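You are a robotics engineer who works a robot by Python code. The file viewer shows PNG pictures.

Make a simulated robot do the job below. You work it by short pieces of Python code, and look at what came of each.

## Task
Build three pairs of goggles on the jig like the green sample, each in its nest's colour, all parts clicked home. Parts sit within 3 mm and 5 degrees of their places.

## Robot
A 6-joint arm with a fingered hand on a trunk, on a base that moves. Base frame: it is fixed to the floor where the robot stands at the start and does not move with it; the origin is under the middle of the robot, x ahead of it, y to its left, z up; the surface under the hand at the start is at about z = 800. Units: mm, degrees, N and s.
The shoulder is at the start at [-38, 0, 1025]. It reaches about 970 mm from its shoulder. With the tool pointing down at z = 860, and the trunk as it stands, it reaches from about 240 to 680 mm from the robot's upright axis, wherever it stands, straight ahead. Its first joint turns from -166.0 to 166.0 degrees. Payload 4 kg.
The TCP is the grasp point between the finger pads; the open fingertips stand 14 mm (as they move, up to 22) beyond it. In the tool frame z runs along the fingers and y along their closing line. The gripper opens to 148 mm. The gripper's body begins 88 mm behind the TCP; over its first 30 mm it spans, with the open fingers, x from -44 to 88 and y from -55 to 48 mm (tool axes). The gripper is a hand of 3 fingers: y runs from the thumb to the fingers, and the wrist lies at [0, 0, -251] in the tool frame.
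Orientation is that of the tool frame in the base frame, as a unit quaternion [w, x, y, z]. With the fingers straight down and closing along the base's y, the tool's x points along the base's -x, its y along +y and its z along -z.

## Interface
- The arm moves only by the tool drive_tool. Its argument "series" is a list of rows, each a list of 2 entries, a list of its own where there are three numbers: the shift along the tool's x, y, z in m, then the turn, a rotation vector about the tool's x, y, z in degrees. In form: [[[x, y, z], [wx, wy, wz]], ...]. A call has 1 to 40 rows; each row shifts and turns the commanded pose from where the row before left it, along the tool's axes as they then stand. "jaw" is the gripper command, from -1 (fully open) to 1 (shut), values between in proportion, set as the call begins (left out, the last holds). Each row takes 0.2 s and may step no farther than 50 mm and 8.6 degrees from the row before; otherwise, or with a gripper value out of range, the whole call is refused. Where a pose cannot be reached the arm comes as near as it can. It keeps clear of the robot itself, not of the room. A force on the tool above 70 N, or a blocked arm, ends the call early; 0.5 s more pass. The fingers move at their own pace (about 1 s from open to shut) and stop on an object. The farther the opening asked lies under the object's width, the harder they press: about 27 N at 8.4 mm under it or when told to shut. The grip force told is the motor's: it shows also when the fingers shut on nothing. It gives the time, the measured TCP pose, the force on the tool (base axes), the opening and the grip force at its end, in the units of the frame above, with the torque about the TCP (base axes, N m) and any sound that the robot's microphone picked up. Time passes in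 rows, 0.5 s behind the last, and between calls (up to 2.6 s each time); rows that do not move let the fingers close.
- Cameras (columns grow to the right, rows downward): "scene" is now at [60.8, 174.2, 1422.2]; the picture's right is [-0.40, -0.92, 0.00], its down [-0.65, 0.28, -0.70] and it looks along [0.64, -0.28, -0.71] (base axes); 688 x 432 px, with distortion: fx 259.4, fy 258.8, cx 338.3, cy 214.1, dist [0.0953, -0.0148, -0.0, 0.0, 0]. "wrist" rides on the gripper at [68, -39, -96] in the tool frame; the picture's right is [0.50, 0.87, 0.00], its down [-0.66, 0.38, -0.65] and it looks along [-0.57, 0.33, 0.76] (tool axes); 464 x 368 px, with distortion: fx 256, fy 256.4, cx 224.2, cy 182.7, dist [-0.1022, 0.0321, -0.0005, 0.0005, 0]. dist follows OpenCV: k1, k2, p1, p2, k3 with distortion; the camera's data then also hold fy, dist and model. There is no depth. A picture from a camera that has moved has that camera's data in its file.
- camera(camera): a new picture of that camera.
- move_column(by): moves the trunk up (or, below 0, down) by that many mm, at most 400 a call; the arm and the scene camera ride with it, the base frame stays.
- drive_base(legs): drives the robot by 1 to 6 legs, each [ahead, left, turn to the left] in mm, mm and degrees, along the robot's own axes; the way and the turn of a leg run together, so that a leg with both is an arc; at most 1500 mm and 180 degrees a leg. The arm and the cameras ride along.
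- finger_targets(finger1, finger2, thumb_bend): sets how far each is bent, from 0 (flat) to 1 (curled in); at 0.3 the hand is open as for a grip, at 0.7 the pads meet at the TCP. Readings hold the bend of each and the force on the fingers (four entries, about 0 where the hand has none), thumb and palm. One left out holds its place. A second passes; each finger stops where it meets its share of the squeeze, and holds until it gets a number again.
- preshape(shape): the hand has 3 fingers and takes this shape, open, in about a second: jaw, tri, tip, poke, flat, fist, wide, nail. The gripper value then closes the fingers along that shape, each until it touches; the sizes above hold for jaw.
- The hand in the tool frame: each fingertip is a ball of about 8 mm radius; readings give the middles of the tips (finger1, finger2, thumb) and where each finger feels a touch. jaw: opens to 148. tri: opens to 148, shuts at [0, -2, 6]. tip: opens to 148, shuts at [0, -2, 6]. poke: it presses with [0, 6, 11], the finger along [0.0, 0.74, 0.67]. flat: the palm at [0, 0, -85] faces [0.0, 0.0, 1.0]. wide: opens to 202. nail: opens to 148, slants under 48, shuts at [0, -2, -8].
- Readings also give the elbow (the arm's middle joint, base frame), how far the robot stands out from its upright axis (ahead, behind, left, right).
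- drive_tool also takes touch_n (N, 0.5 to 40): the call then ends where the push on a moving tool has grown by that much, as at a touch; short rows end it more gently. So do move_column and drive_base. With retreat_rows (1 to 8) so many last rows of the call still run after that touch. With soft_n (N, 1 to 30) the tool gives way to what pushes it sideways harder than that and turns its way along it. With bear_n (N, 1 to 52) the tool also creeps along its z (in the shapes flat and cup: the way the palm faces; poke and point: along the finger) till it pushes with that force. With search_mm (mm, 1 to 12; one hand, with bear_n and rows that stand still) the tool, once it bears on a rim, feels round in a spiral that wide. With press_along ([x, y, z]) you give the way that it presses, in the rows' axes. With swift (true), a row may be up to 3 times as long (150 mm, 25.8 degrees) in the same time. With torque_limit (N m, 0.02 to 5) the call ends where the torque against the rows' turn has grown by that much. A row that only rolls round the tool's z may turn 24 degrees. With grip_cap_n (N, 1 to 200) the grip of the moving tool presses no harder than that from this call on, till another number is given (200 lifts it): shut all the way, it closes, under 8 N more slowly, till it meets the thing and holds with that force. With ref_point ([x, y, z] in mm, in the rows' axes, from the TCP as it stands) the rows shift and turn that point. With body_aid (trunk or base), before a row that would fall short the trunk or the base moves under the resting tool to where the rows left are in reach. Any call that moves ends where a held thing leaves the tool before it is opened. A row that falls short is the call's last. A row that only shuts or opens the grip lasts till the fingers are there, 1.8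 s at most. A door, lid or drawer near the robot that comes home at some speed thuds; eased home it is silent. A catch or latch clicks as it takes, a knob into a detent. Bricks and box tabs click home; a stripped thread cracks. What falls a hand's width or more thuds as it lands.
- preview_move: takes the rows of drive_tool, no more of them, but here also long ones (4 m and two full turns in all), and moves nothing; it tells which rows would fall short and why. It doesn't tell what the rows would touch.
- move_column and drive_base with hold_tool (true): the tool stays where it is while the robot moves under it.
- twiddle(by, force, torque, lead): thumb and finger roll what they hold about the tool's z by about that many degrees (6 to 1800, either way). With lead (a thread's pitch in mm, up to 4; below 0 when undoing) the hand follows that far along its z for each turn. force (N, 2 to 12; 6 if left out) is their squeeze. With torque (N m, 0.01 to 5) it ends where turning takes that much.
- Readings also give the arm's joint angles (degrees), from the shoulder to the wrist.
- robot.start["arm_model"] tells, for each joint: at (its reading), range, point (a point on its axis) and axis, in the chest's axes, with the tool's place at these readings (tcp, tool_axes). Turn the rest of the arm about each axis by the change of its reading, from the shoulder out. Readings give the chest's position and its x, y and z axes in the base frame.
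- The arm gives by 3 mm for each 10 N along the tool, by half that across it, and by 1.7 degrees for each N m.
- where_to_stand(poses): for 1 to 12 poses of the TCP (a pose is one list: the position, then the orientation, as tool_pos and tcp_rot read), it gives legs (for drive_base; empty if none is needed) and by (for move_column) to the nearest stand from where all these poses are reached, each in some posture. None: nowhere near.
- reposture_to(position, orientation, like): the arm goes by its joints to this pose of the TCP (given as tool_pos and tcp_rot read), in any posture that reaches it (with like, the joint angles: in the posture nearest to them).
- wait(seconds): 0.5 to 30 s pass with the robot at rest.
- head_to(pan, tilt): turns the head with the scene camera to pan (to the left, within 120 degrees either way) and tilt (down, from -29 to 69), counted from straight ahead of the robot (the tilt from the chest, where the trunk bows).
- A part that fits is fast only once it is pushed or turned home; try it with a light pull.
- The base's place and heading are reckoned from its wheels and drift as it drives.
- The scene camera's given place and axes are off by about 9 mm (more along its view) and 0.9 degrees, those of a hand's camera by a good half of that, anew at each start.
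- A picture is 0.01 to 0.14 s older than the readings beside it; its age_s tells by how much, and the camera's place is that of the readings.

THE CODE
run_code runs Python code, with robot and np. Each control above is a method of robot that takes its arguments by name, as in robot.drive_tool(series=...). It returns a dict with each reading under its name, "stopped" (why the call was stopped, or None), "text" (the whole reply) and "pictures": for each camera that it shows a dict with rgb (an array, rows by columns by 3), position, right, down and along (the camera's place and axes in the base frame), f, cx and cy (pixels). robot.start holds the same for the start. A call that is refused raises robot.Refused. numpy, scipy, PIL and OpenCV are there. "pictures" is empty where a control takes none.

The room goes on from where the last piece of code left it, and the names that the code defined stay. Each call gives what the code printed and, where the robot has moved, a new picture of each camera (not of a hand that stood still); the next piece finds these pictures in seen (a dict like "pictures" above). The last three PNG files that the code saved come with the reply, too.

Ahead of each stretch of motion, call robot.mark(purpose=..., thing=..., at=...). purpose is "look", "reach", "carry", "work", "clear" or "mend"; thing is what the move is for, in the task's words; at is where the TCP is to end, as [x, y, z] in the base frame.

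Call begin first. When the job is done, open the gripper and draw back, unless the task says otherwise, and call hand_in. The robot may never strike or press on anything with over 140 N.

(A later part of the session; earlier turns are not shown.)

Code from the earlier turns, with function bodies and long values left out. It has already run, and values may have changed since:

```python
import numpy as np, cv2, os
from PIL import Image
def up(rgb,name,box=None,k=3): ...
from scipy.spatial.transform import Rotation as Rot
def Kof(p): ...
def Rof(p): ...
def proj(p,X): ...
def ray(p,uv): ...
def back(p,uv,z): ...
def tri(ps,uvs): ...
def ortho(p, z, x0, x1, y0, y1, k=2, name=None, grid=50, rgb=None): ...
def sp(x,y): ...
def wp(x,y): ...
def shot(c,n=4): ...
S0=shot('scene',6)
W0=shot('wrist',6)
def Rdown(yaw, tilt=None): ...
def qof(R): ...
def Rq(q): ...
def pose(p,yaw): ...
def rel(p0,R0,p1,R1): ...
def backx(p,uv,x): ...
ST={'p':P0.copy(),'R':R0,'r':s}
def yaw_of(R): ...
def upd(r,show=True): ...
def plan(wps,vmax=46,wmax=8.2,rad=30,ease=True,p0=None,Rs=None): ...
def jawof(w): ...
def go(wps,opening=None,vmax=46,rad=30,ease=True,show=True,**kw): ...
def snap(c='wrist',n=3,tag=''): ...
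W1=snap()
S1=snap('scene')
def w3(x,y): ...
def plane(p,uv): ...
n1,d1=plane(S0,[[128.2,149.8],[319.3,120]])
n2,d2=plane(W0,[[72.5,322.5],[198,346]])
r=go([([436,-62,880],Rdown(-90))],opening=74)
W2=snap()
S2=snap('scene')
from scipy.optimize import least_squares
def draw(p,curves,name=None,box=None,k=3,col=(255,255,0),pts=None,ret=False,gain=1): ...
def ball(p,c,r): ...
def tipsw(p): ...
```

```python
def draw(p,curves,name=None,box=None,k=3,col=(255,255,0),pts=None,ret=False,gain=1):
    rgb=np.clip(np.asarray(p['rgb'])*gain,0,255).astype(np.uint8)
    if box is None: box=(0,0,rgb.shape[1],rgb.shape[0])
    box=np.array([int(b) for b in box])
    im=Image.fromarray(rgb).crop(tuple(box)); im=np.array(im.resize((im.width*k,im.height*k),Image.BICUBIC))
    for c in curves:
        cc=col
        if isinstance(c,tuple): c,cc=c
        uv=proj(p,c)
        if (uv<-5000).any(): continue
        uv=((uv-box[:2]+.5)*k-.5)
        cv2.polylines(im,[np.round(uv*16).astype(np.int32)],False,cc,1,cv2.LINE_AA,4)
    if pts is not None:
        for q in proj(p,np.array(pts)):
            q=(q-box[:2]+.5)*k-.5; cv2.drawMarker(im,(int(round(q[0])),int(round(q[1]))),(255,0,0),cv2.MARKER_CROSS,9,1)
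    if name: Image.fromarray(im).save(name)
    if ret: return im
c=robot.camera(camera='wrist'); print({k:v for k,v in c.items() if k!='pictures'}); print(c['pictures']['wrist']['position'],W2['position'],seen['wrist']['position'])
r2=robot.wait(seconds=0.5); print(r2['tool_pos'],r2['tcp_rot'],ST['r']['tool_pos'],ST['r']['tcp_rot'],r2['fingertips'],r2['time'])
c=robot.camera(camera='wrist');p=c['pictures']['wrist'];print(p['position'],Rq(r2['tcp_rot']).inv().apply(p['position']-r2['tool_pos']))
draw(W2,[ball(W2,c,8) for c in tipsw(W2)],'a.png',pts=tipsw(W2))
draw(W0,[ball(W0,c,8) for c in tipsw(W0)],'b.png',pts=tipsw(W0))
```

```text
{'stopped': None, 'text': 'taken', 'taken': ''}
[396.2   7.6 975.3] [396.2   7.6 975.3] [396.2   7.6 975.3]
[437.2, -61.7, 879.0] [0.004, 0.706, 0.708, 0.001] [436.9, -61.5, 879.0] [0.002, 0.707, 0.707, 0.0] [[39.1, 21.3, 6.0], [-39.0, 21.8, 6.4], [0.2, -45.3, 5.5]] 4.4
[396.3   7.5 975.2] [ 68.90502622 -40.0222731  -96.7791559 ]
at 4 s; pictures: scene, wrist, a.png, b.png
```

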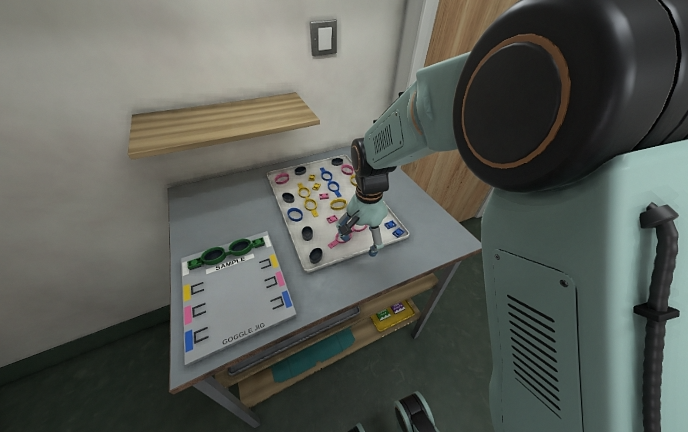

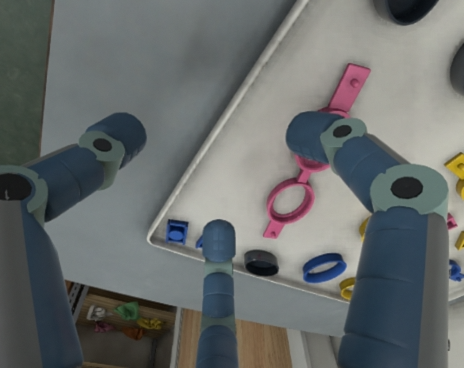

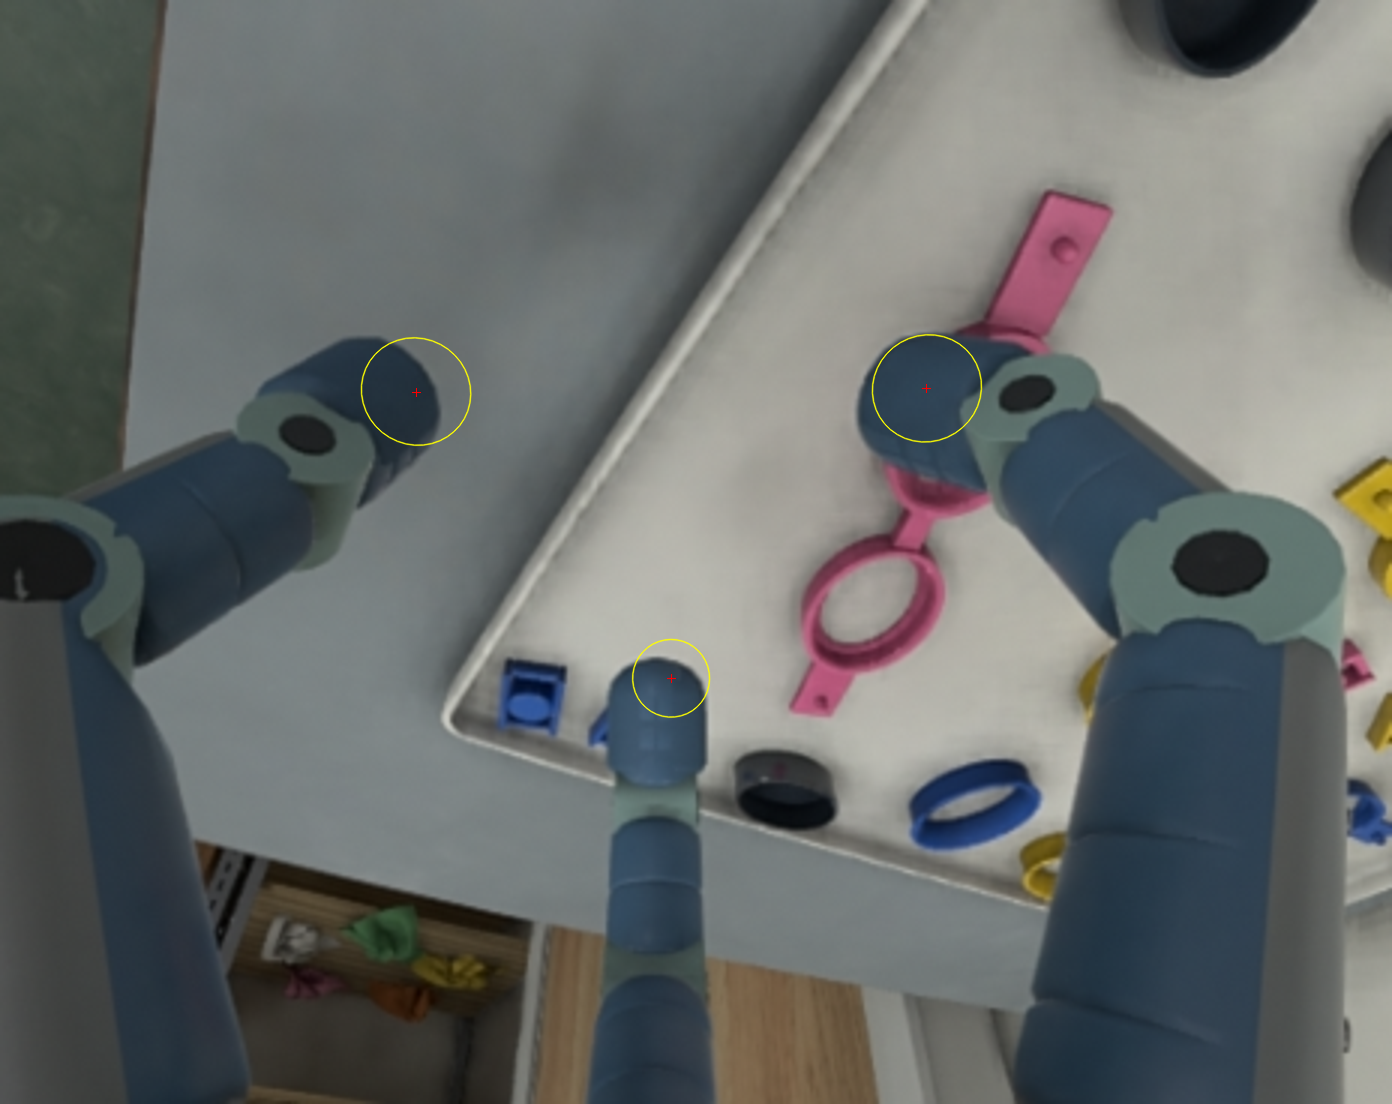

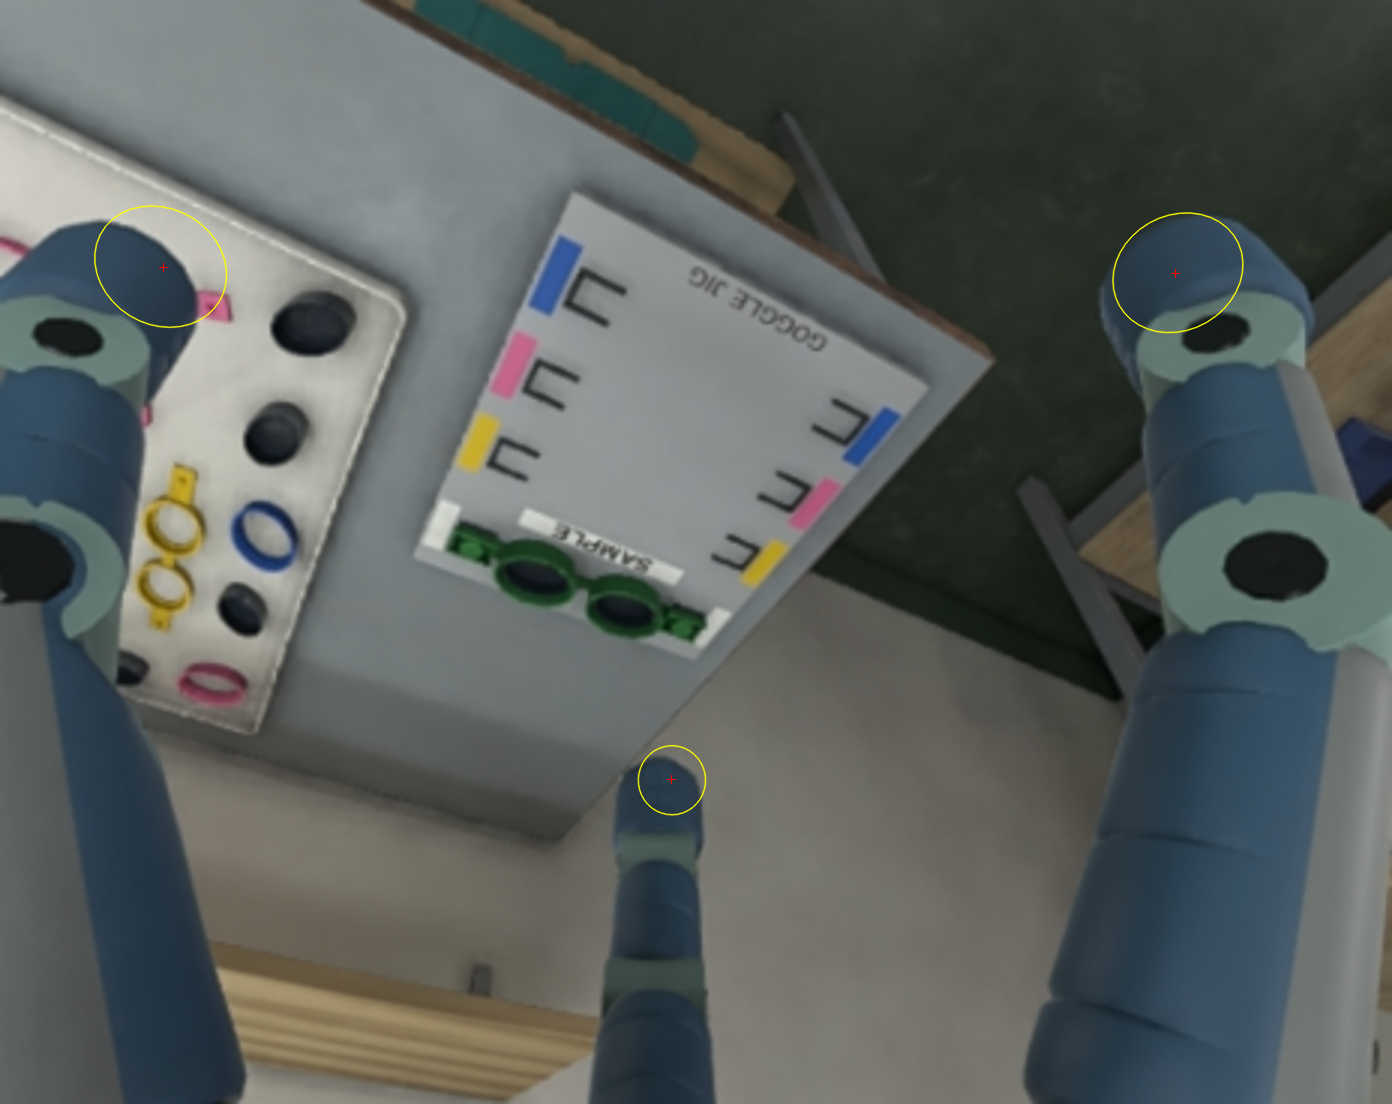

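```python
def sp2(x,y): return np.array([240+(x+.5)/5-.5,130+(y+.5)/5-.5])
def corr(p,c):
    q=dict(p); R=Rof(p); q['position']=p['position']+np.asarray(c[:3])@R
    R2=Rot.from_rotvec(np.radians(c[3:6])).as_matrix()@R; q['right'],q['down'],q['along']=R2; return q
obs={ 'tabL_a':[(W1,w3(675,445)),(W2,w3(1047,191)),(W0,wp(303,311)),(S2,sp2(441,577))],
 'tabL_b':[(W1,w3(695,464)),(W2,w3(1112,208)),(W0,wp(308,348)),(S2,sp2(454,591))],
 'studL':[(W1,w3(671,470)),(W2,w3(1064,248)),(W0,wp(282,330))],
 'tabR_a':[(W1,w3(418,622)),(W2,w3(791,711)),(S0,sp(1069,441))],
 'tabR_b':[(W1,w3(437,635)),(W2,w3(831,716)),(S0,sp(1055,429))],
 'B2':[(W1,w3(485,734)),(W2,w3(975,804)),(S0,sp(1014,332))],
 'L6':[(W1,w3(380,669)),(W2,w3(786,789)),(S0,sp(1104,392))],
 'B1':[(W1,w3(870,654)),(W0,wp(353,635)),(S2,sp2(275,423))],
 'P1':[(W1,w3(900,822)),(W0,wp(283,832)),(S2,sp2(209,242))],
 'L1':[(W1,w3(779,398)),(W0,wp(418,350)),(S2,sp2(380,628))],
 'L2':[(W1,w3(816,545)),(W0,wp(368,497)),(S2,sp2(336,516))],
 'L3':[(W1,w3(889,739)),(W0,wp(323,733)),(S2,sp2(241,337))],
 'bluepatch':[(W1,w3(1017,77)),(W0,wp(740,287)),(S0,sp(635,846))],
 'jigc':[(W1,w3(1040,565)),(W0,wp(553,660)),(S0,sp(540,508))],
 'trayFR':[(W2,w3(447,722)),(S0,sp(1246,522))],
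 'trayFL':[(W1,w3(862,293)),(W0,wp(537,322)),(S2,sp2(333,700))],
 'bpL':[(W0,wp(1162,501)),(S0,sp(145,1054))],'ypL':[(W0,wp(1019,671)),(S0,sp(135,813))],'ypR':[(W0,wp(637,510)),(S0,sp(568,654))],
}
names=list(obs)
X0=np.array([tri([o[0] for o in obs[n]],[o[1] for o in obs[n]])[0] for n in names])
def res(v):
    cw,cs=v[:6],v[6:12];X=v[12:].reshape(-1,3);out=[cw[:3]/3*.5,cw[3:]/.35*.5,cs[:3]/6*.5,cs[3:]/.6*.5]
    for n,x in zip(names,X):
        for p,uv in obs[n]: out.append(proj(corr(p,cw if p['cam']=='wrist' else cs),x)-uv)
    zs=X[[names.index(n) for n in('bluepatch','bpL','ypL','ypR','jigc')],2]; out.append((zs-zs.mean())*.5)
    return np.concatenate(out)
o=least_squares(res,np.r_[np.zeros(12),X0.ravel()],loss='soft_l1',f_scale=.7)
CW,CS=o.x[:6],o.x[6:12];print(CW.round(2),CS.round(2),np.sqrt(np.mean(o.fun**2)))
for n,x in zip(names,o.x[12:].reshape(-1,3)): print(n,x.round(1))
ortho(corr(W2,CW),812,400,600,-250,80,4,'a.png',grid=20)
```

```text
[ 0.92  0.66 -1.48  0.51 -0.16 -0.11] [-3.52  0.56 11.54  0.32 -0.32  0.07] 0.6169120059683119
tabL_a [495.3   8.2 800.6]
tabL_b [509.7  13.6 802.1]
studL [509.4   1.1 799.2]
tabR_a [ 537.  -152.1  822.7]
tabR_b [ 551.4 -149.1  821.4]
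B2 [ 640.9 -168.9  820.8]
L6 [ 566.4 -195.7  820.6]
B1 [658.1  66.6 812.9]
P1 [864.1  54.5 807.4]
L1 [480.   60.3 814.4]
L2 [568.7  56.  811. ]
L3 [749.7  63.5 809.5]
bluepatch [388.7 167.9 814.4]
jigc [620.2 163.2 814. ]
trayFR [ 439.4 -217.5  821.4]
trayFL [441.3 101.8 822.7]
bpL [385.2 378.6 814.1]
ypL [505.6 380.9 814.2]
ypR [510.5 170.8 814.1]
at 4 s; pictures: a.png
```

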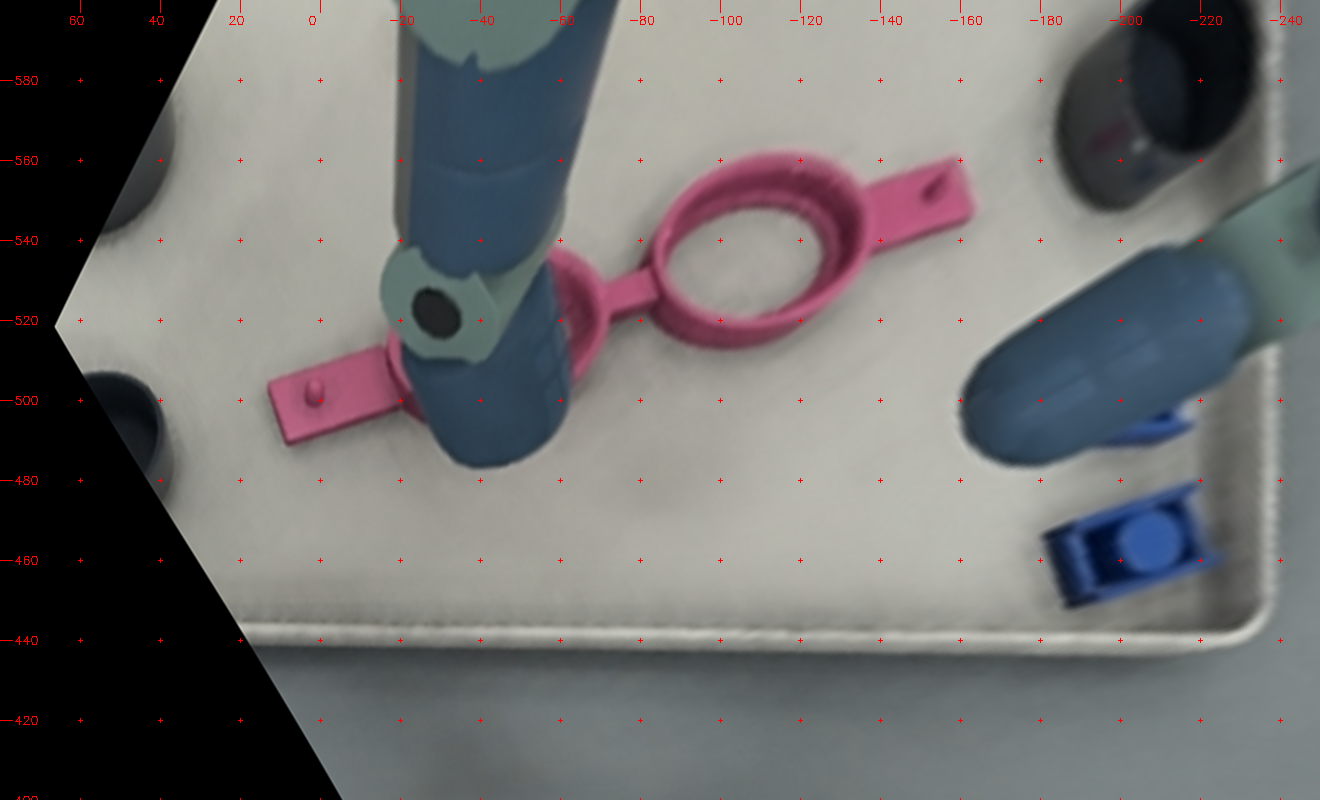

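```python
robot.mark(purpose='reach',thing='parts tray (front rim)',at=[440,-66,819])
r=go([([440,-66,831],Rdown(-90))])
r=go([([440,-66,812],Rdown(-90))],vmax=3,ease=False,touch_n=2)
print(r['text'])
W3=snap();S3=snap('scene')
up(W3['rgb'],'a.png',None,3)
```

```text
t 5.1 p [439.6, -65.4, 833.7] yaw -89.8 tilt [ 0.2 -0.2] F [-0.5, 0.4, -0.4] T [0.0, 0.02, -0.01] open 74.3 grip 0.0 stop None
    {"joints allow a turn about the tool's z of": [180.0, -160.0]}
t 7.0 p [440.0, -64.6, 818.8] yaw -90.2 tilt [-0.1  0.1] F [-0.7, 0.1, 1.1] T [0.03, -0.02, 0.02] open 74.5 grip 0.1 stop stopped in row 7: the force on the tool changed by as much as was asked; the commanded pose now lies on the row's line, as far along as the tool got
    {'touch': [[39.0, 23.0, 15.0], None, None], "joints allow a turn about the tool's z of": [180.0, -160.0], 'stopped in row 7': "the force on the tool changed by as much as was asked; the commanded pose now lies on the row's line, as far along as the tool got"}
time: 7.0
tool_pos: [440.0, -64.6, 818.8]
tcp_rot: [-0.001, 0.708, 0.706, 0.0]
wrist_force: [-0.7, 0.1, 1.1]
wrist_torque: [0.03, -0.02, 0.02]
opening: 74.5
finger_force: 0.1
shape: jaw
bend: [0.5, 0.5, 0.5]
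finger forces: [0.4, 0.2, 0.0, 0.1, 0.0, 0.1]
fingertips: [[39.1, 21.3, 6.0], [-39.0, 21.8, 6.4], [0.2, -45.3, 5.5]]
touch: [[39.0, 23.0, 15.0], -, -]
joint angles: [8.0, 22.7, 0.0, 108.1, 2.4, 38.5, -9.6]
elbow: [199.6, -25.0, 1315.0]
joints allow a turn about the tool's z of: [180.0, -160.0]
trunk travel left (down, up): [-175.0, 142.0]
robot x, y, heading: [-1.8, -1.8, 0.0]
stands out: [493.0, 313.0, 358.0, 260.0]
chest position: [-67.3, 0.3, 1030.2]
chest axes: [[0.9823, 0.0, -0.1874], [0.0, 1.0, 0.0], [0.1874, 0.0, 0.9823]]
head pan, tilt: [-23.4, 45.5]
stopped in row 7: the force on the tool changed by as much as was asked; the commanded pose now lies on the row's line, as far along as the tool got
at 7 s; pictures: scene, wrist, a.png
```

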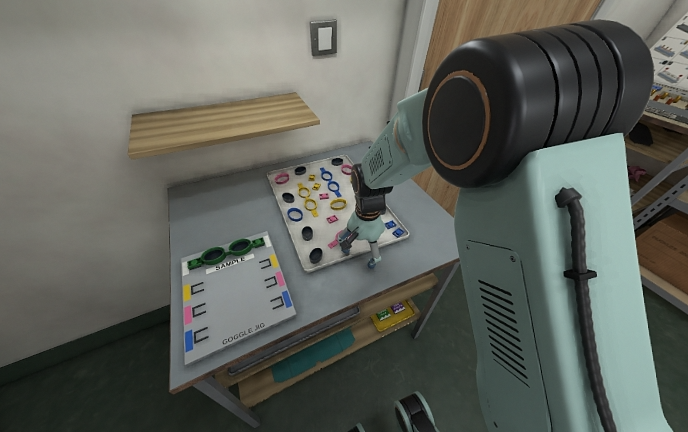

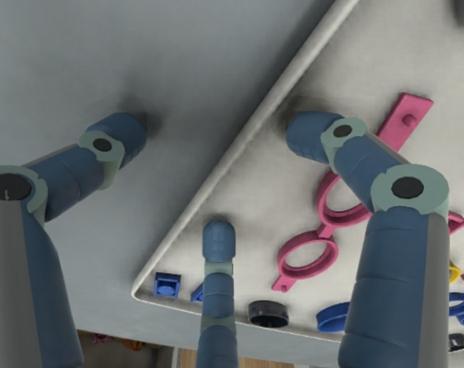

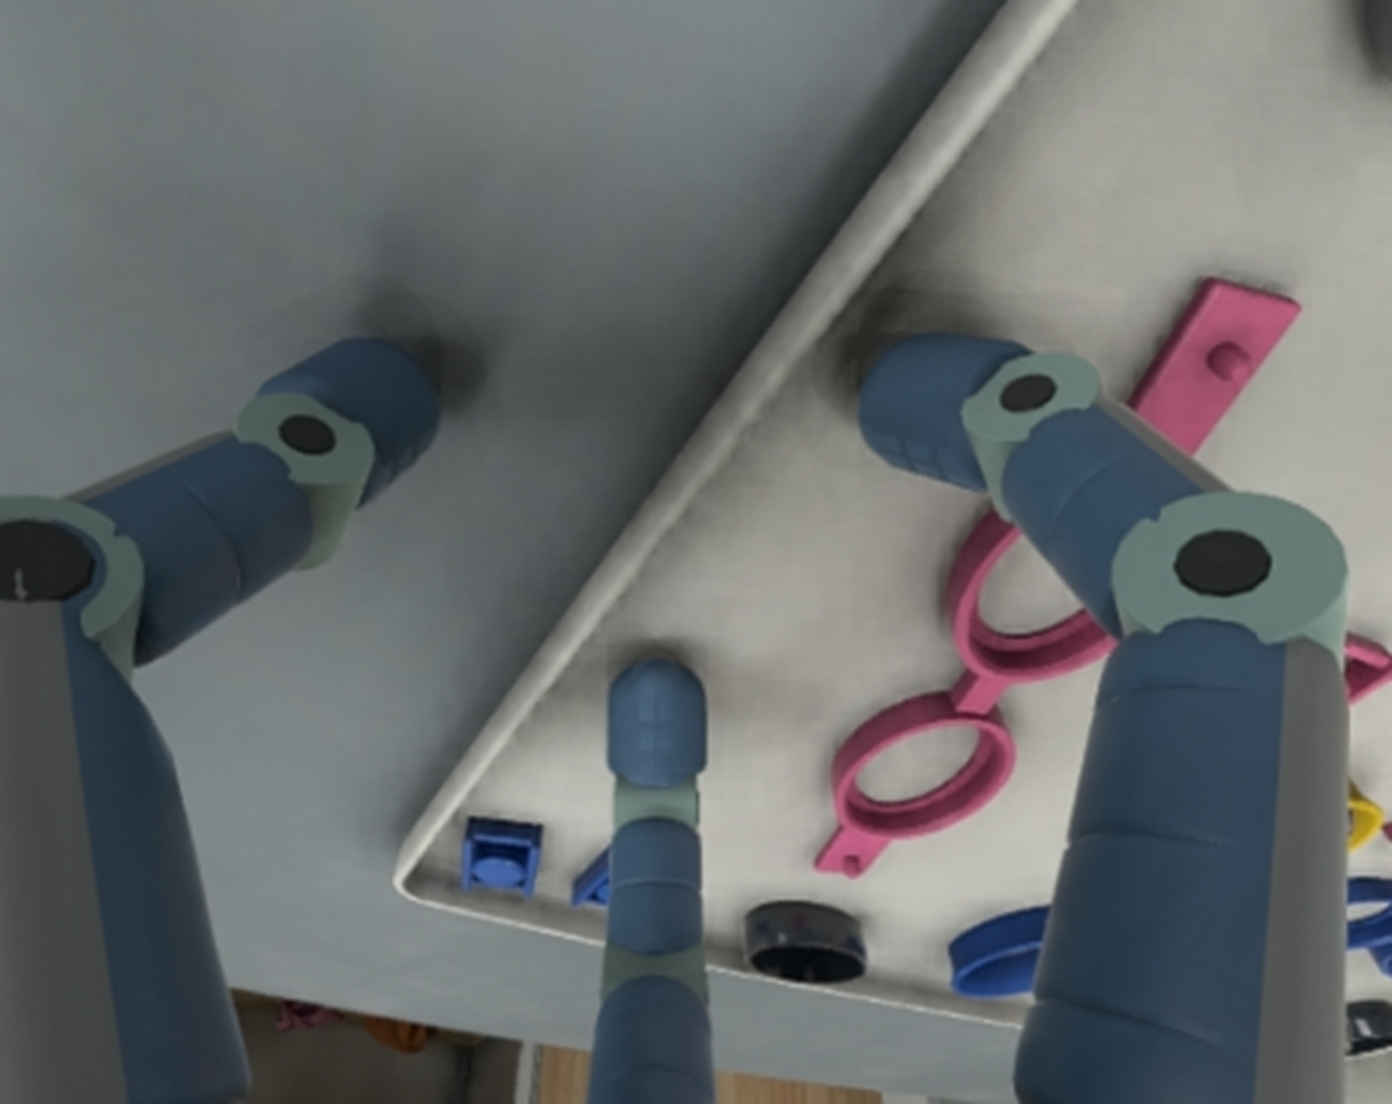

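```python
robot.mark(purpose='work',thing='parts tray: draw it out from under the shelf',at=[290,-65,820.5])
r=go([([436,-65,820.5],Rdown(-90)),([410,-65,820.5],Rdown(-90))],vmax=5,ease=False,touch_n=12)
print(r['finger forces'],r['fingertips'])
W4=snap();S4=snap('scene')
up(S4['rgb'],'a.png',(240,130,440,330),4)
```

```text
t 8.8 p [410.6, -65.9, 821.5] yaw -90.2 tilt [-0.1  0.1] F [0.1, 0.2, 0.3] T [0.02, 0.0, 0.01] open 75.0 grip 0.0 stop None
    {'touch': [[39.0, 17.7, 5.6], None, None], "joints allow a turn about the tool's z of": [180.0, -160.0]}
[0.4, 0.3, 0.0, 0.0, 0.0, 0.1] [[39.4, 22.7, 6.6], [-38.9, 22.5, 6.0], [0.2, -45.3, 5.5]]
at 9 s; pictures: scene, wrist, a.png
```

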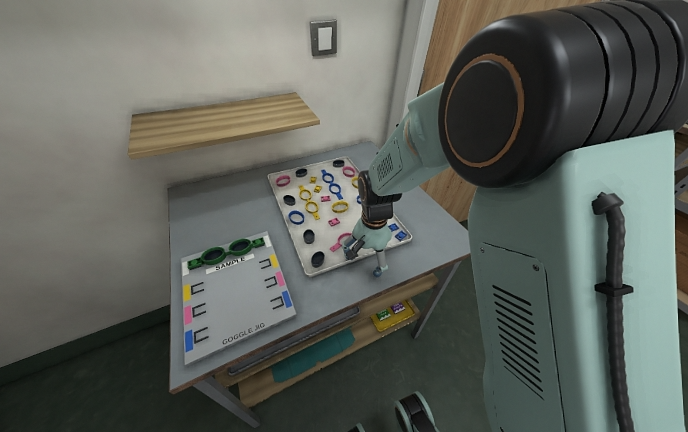

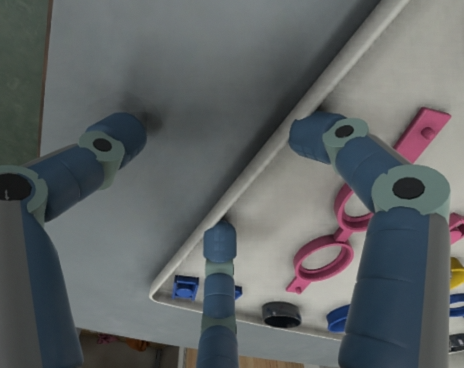

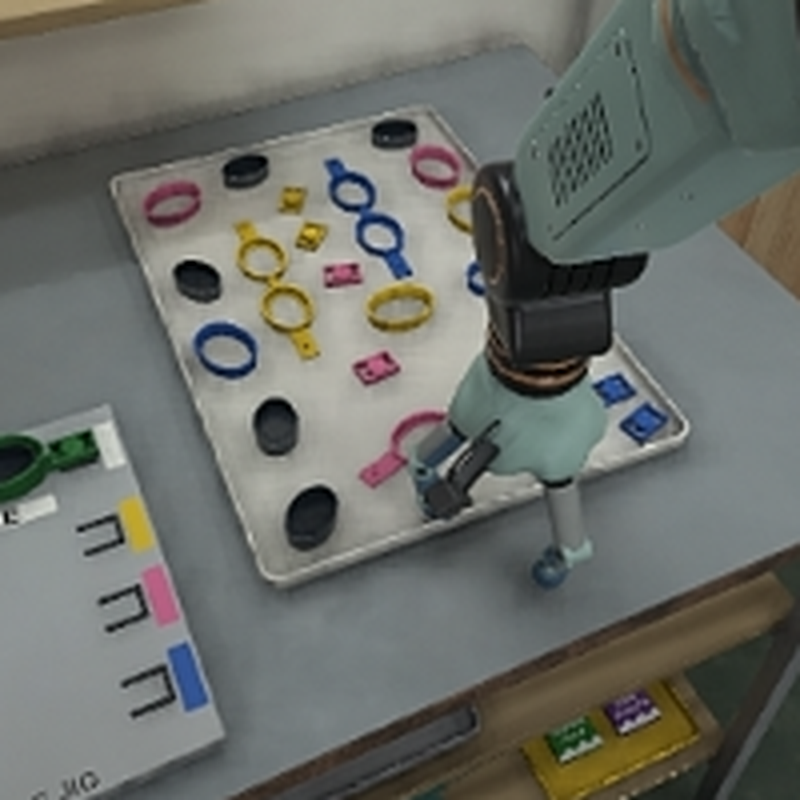

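```python
print(robot.preview_move(series=[rel(ST['p'],ST['R'],[283,-65,821],Rdown(-90))])['text'])
r=go([([283,-65.5,821],Rdown(-90))],vmax=14)
print(r['finger forces'],r['fingertips'])
W5=snap();S5=snap('scene')
up(S5['rgb'],'a.png',(240,130,460,330),5)
```

```text
every row is in reach
fingertips at the last pose, as now bent (base frame): [[306.0, -26.0, 814.0], [306.0, -104.0, 814.0], [238.0, -66.0, 814.0]]
t 11.5 p [283.1, -66.2, 819.5] yaw -89.7 tilt [ 0.1 -0.1] F [1.1, -0.7, -0.1] T [0.01, -0.03, -0.05] open 74.1 grip 0.1 stop None
    {'touch': [[38.9, 18.3, 5.9], [-39.2, 16.8, 5.9], None], "joints allow a turn about the tool's z of": [190.0, -150.0]}
[0.7, 0.4, 0.1, 0.1, 0.1, 0.0] [[39.1, 22.2, 6.3], [-39.6, 21.9, 5.6], [0.2, -45.3, 5.5]]
at 11 s; pictures: scene, wrist, a.png
```

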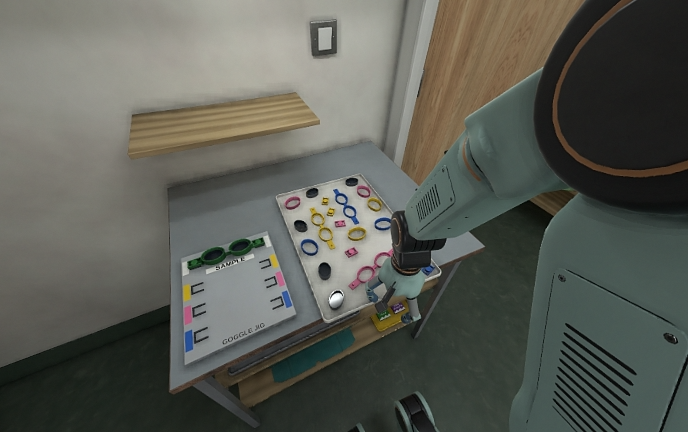

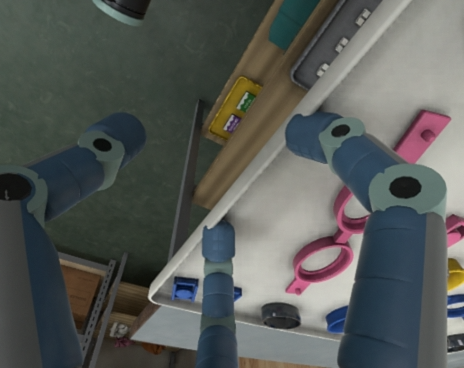

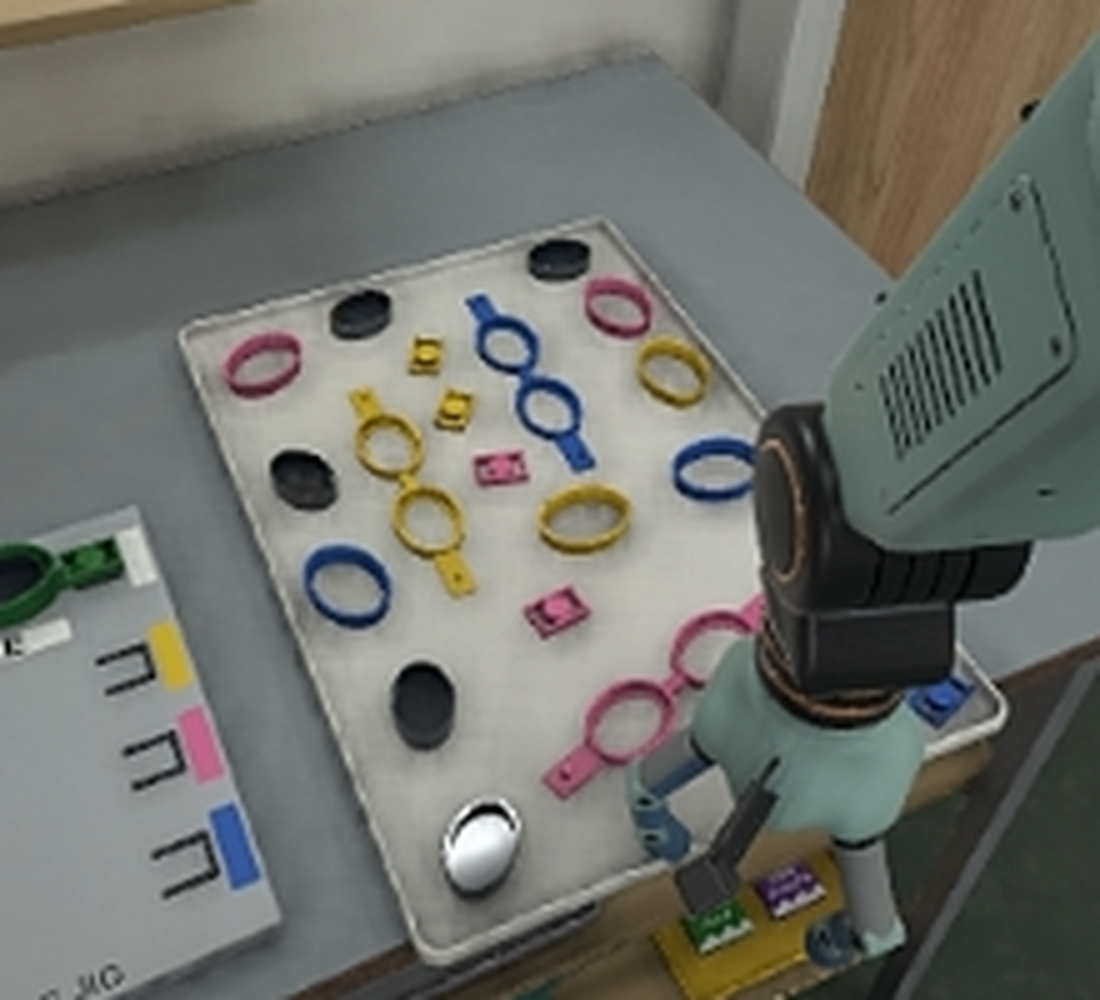

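```python
up(W3['rgb'],'a.png',(255,80,464,305),6)
def crop(p,box,k): 
    im=Image.fromarray(np.clip(p['rgb'],0,255).astype(np.uint8)).crop(box); return np.array(im.resize((im.width*k,im.height*k),Image.BICUBIC))
def gam(im,g=.6): return (255*(im/255.)**g).astype(np.uint8)
Image.fromarray(gam(np.vstack([np.hstack([crop(W2,(155,210,205,255),12),crop(W3,(145,262,195,307),12)]),np.hstack([crop(W2,(237,240,287,285),12),crop(W3,(243,290,293,335),12)])]))).save('b.png')
Image.fromarray(gam(np.hstack([crop(W2,(260,165,325,245),10),crop(W1,(195,185,245,265),10)]),.8)).save('c.png')
```

```text
at 11 s; pictures: a.png, b.png, c.png
```

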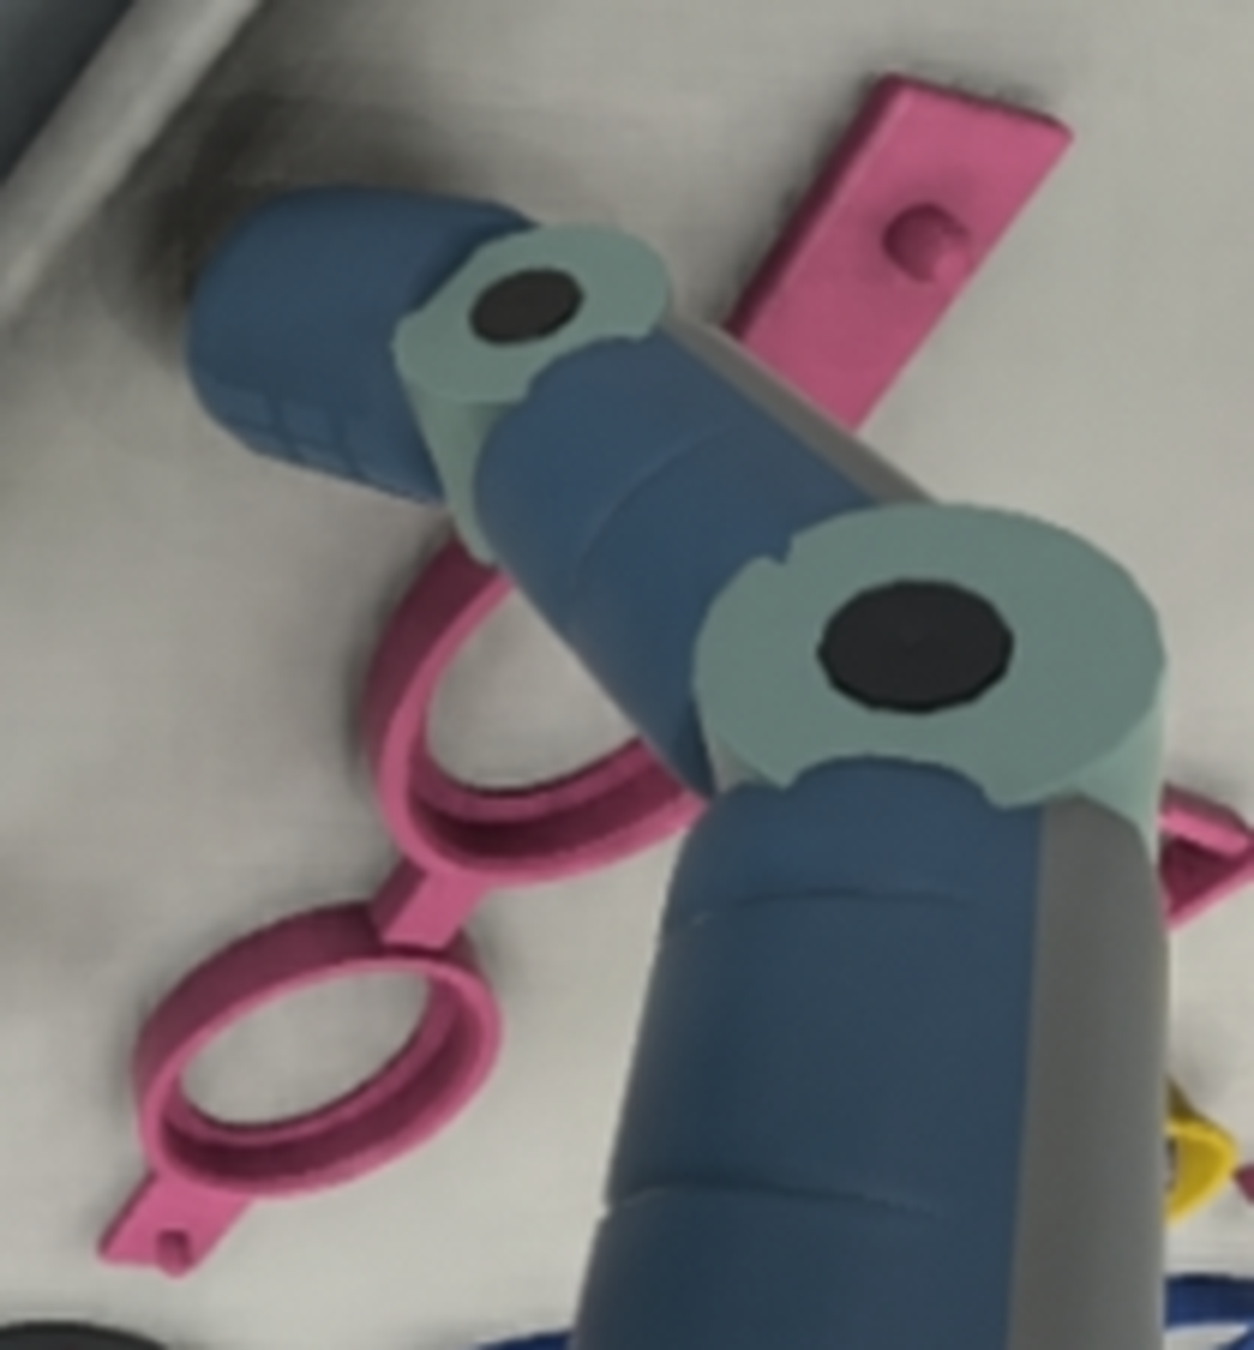

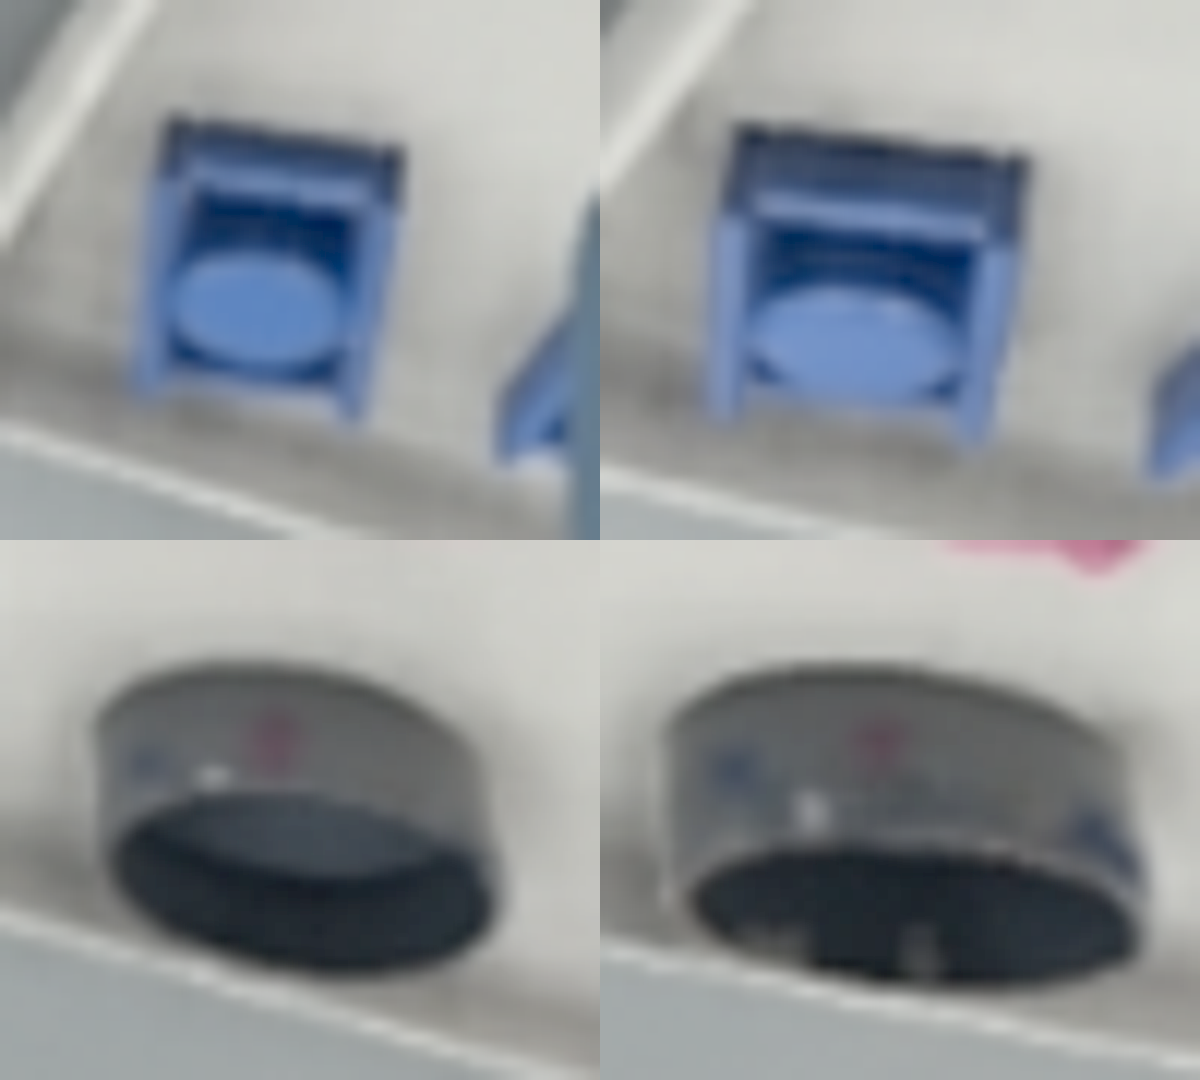

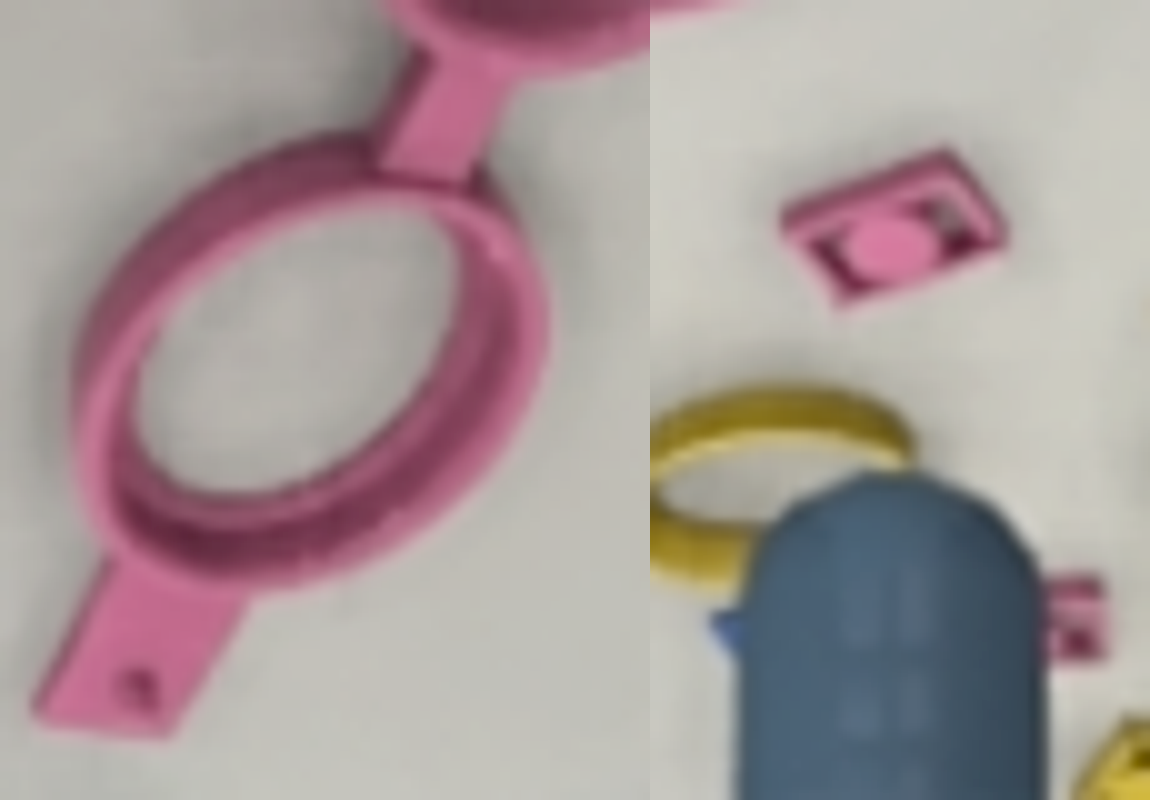

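```python
from scipy.ndimage import map_coordinates, gaussian_filter1d
NE=48
TH=np.arange(NE)*2*np.pi/NE
def ell(cx,a,b,z,cy=0): return np.c_[cx+a*np.cos(TH),cy+b*np.sin(TH),np.full(NE,float(z))]
def rect(x0,x1,y0,y1,z,n=6):
    u=(np.arange(n))/n; c=np.array([[x0,y0],[x1,y0],[x1,y1],[x0,y1],[x0,y0]],float)
    P=np.vstack([c[i]+np.outer(u,c[i+1]-c[i]) for i in range(4)]); return np.c_[P,np.full(len(P),float(z))]
def tube(cx,a,b,ai,bi,z0,z1): return [ell(cx,a,b,z0),ell(cx,a,b,z1),ell(cx,ai,bi,z0),ell(cx,ai,bi,z1)]
def cyl(cx,a,b,z0,z1,k=1): return [ell(cx,a,b,z0),ell(cx,a*k,b*k,z1)]
def box(x0,x1,y0,y1,z0,z1): return [rect(x0,x1,y0,y1,z0),rect(x0,x1,y0,y1,z1)]
D=dict(fc=33.,fa=27.,fb=20.5,fw=2.5,fh=9.,fl=4.8,flh=2.,tl=88.,tw=7.5,th=3.,bw=3.5,bh=7.,sx=77.,
       la=23.,lb=16.5,lh=14.,ra=29.5,rb=23.,rw=2.2,rh=13.,cx0=-13.,cx1=19.,cw=11.,ch=9.,cbh=11.,cbr=8.)
def m_frame(D):
    S=[]
    for sg in(-1,1):
        S.append(tube(sg*D['fc'],D['fa'],D['fb'],D['fa']-D['fw'],D['fb']-D['fw'],0,D['fh']))
        S.append(tube(sg*D['fc'],D['fa']-1,D['fb']-1,D['fa']-D['fl'],D['fb']-D['fl'],0,D['flh']))
        S.append(box(sg*(D['fc']+D['fa']-2),sg*D['tl'],-D['tw'],D['tw'],0,D['th']))
        S.append(cyl(sg*D['sx'],2.8,2.8,D['th'],D['th']+6,.55))
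    g=D['fc']-D['fa']+1; S.append(box(-g,g,-D['bw'],D['bw'],D['bh']-4,D['bh'])); return S
def m_lens(D): return [cyl(0,D['la'],D['lb'],0,D['lh'])]
def m_ring(D): return [tube(0,D['ra'],D['rb'],D['ra']-D['rw'],D['rb']-D['rw'],0,D['rh'])]
def m_clip(D): return [box(D['cx0'],D['cx1'],-D['cw'],D['cw'],0,D['ch']),cyl(0,D['cbr'],D['cbr'],2,D['cbh'])]
def feat(p,col):
    key='f_'+col
    if key not in p:
        I=np.asarray(p['rgb'],float);R,G,B=I[...,0],I[...,1],I[...,2]
        p[key]={'pink':R-G,'yellow':((R+G)/2-B)*.7,'blue':(B-R)*.9,'green':(G-(R+B)/2)*1.6,'dark':-(R+G+B)/3*.7,'white':(R+G+B)/3}[col]
    return p[key]
def pts_of(S): return np.vstack([c for so in S for c in so])
def tan_of(S): return np.vstack([np.roll(c,-1,0)-np.roll(c,1,0) for so in S for c in so])
def corner_of(S): return np.concatenate([(np.arange(len(c))%6==0) if len(c)==24 else np.zeros(len(c),bool) for so in S for c in so])
def T_of(v):
    # x,y,z,yaw[,rx,ry]
    R=Rot.from_euler('z',v[3],degrees=True)
    if len(v)>4: R=R*Rot.from_rotvec(np.radians([v[4],v[5],0]))
    return np.array(v[:3],float),R.as_matrix()
def xf(T,P): return P@T[1].T+T[0]
def rmask(p,S,T,o,sz,k,m=None):
    if m is None: m=np.zeros((sz[1],sz[0]),np.uint8)
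    for so in S:
        U=[np.round(((proj(p,xf(T,c))-o+.5)*k-.5)*8).astype(np.int32) for c in so]
        if min(u.min() for u in U)<-100000: continue
        if len(so)==2: cv2.fillConvexPoly(m,cv2.convexHull(np.vstack(U)),1,8,3)
        else:
            n=len(U[0])
            for i in range(n):
                j=(i+1)%n; cv2.fillConvexPoly(m,cv2.convexHull(np.array([u[q] for u in U for q in(i,j)])),1,8,3)
    return m
def edges(p,S,T,col,w=2.5,thr=7,occ=(),sel=None):
    P=xf(T,pts_of(S));uv=proj(p,P);t=proj(p,P+.01*tan_of(S)@T[1].T)-uv
    H,W=p['rgb'].shape[:2]
    ok=(uv[:,0]>4)&(uv[:,0]<W-5)&(uv[:,1]>4)&(uv[:,1]<H-5)&~corner_of(S)
    if sel is not None: ok&=sel
    if ok.sum()<3: return np.zeros(0,int),np.zeros((0,2)),np.zeros((0,2))
    t/=np.linalg.norm(t,axis=1)[:,None]+1e-12;n=np.c_[t[:,1],-t[:,0]]
    k=5;o=np.floor(uv[ok].min(0))-6;sz=((np.ceil(uv[ok].max(0))+6-o)*k).astype(int)
    m=rmask(p,S,T,o,sz,k)
    def M(q,m=m):
        q=np.round((q-o+.5)*k-.5).astype(int); return m[np.clip(q[:,1],0,sz[1]-1),np.clip(q[:,0],0,sz[0]-1)]
    n[M(uv+.4*n)==1]*=-1
    ok&=(M(uv+.4*n)==0)&(M(uv-.4*n)==1)&(M(uv+1.2*n)==0)&(M(uv+2.2*n)==0)&(M(uv-1.*n)==1)
    if len(occ):
        mo=None
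        for So,To in occ: mo=rmask(p,So,To,o,sz,k,mo)
        ok&=(M(uv,mo)==0)&(M(uv+2*n,mo)==0)&(M(uv-1.5*n,mo)==0)
    if 'hand' in p:
        for dd in(-1.5,0,2):
            q=np.round(uv+dd*n).astype(int); ok&=~p['hand'][np.clip(q[:,1],0,H-1),np.clip(q[:,0],0,W-1)]
    idx=np.where(ok)[0]
    ss=np.arange(-w-1.5,w+1.51,.25);Q=uv[idx,None]+ss[None,:,None]*n[idx,None]
    F=feat(p,col);f=sum(map_coordinates(F,[Q[...,1]+a*t[idx,None,1],Q[...,0]+a*t[idx,None,0]],order=1,mode='nearest') for a in(-.6,0,.6))/3
    g=-gaussian_filter1d(f,2.2,axis=1,order=1,mode='nearest')*4
    gi=g*np.exp(-.5*(ss/(1.5*w))**2); j=6+np.argmax(gi[:,6:-6],1);ar=np.arange(len(idx))
    for _ in range(3): j=np.clip(j+np.where(g[ar,j+1]>g[ar,j],1,np.where(g[ar,j-1]>g[ar,j],-1,0)),2,len(ss)-3)
    a,b,c=g[ar,j-1],g[ar,j],g[ar,j+1]
    good=(b>thr)&(b>=a)&(b>=c)&(j>4)&(j<len(ss)-5)
    d=ss[j]+.25*.5*(a-c)/np.minimum(a-2*b+c,-1e-9)
    return idx[good],(uv[idx]+d[:,None]*n[idx])[good],n[idx][good]
def curves(S,T): return [xf(T,np.vstack([c,c[:1]])) for so in S for c in so]
MOD={'frame':m_frame,'lens':m_lens,'ring':m_ring,'clip':m_clip}
FL=804.
# starting places (tray as it first stood)
PARTS={'Fp':('frame','pink',[527,-74,FL,-73.4]),'Fy':('frame','yellow',[719,1,FL,0]),'Fb':('frame','blue',[772,-104,FL,0]),
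'L1':('lens','dark',[481,58,FL,-35]),'L2':('lens','dark',[566,54,FL,-10]),'L3':('lens','dark',[743,61,FL,20]),'L4':('lens','dark',[868,-23,FL,-70]),'L5':('lens','dark',[868,-178,FL,-80]),'L6':('lens','dark',[570,-205,FL,-15]),
'B1':('ring','blue',[657,64,FL,15]),'B2':('ring','blue',[648,-178,FL,-80]),'Y1':('ring','yellow',[648,-84,FL,-80]),'Y2':('ring','yellow',[737,-197,FL,-5]),'P1':('ring','pink',[850,53,FL,-60]),'P2':('ring','pink',[808,-195,FL,0])}
def cam(p): return corr(p,CW if p['cam']=='wrist' else CS)
for nm,p in(('a.png',W1),('b.png',W2)):
    draw(cam(p),[c for n,(ty,col,v) in PARTS.items() for c in curves(MOD[ty](D),T_of(v))],nm,k=3,col=(0,255,0))
draw(cam(S2),[c for n,(ty,col,v) in PARTS.items() for c in curves(MOD[ty](D),T_of(v))],'c.png',box=(255,145,420,280),k=8,col=(0,255,0))
```

```text
at 11 s; pictures: a.png, b.png, c.png
```

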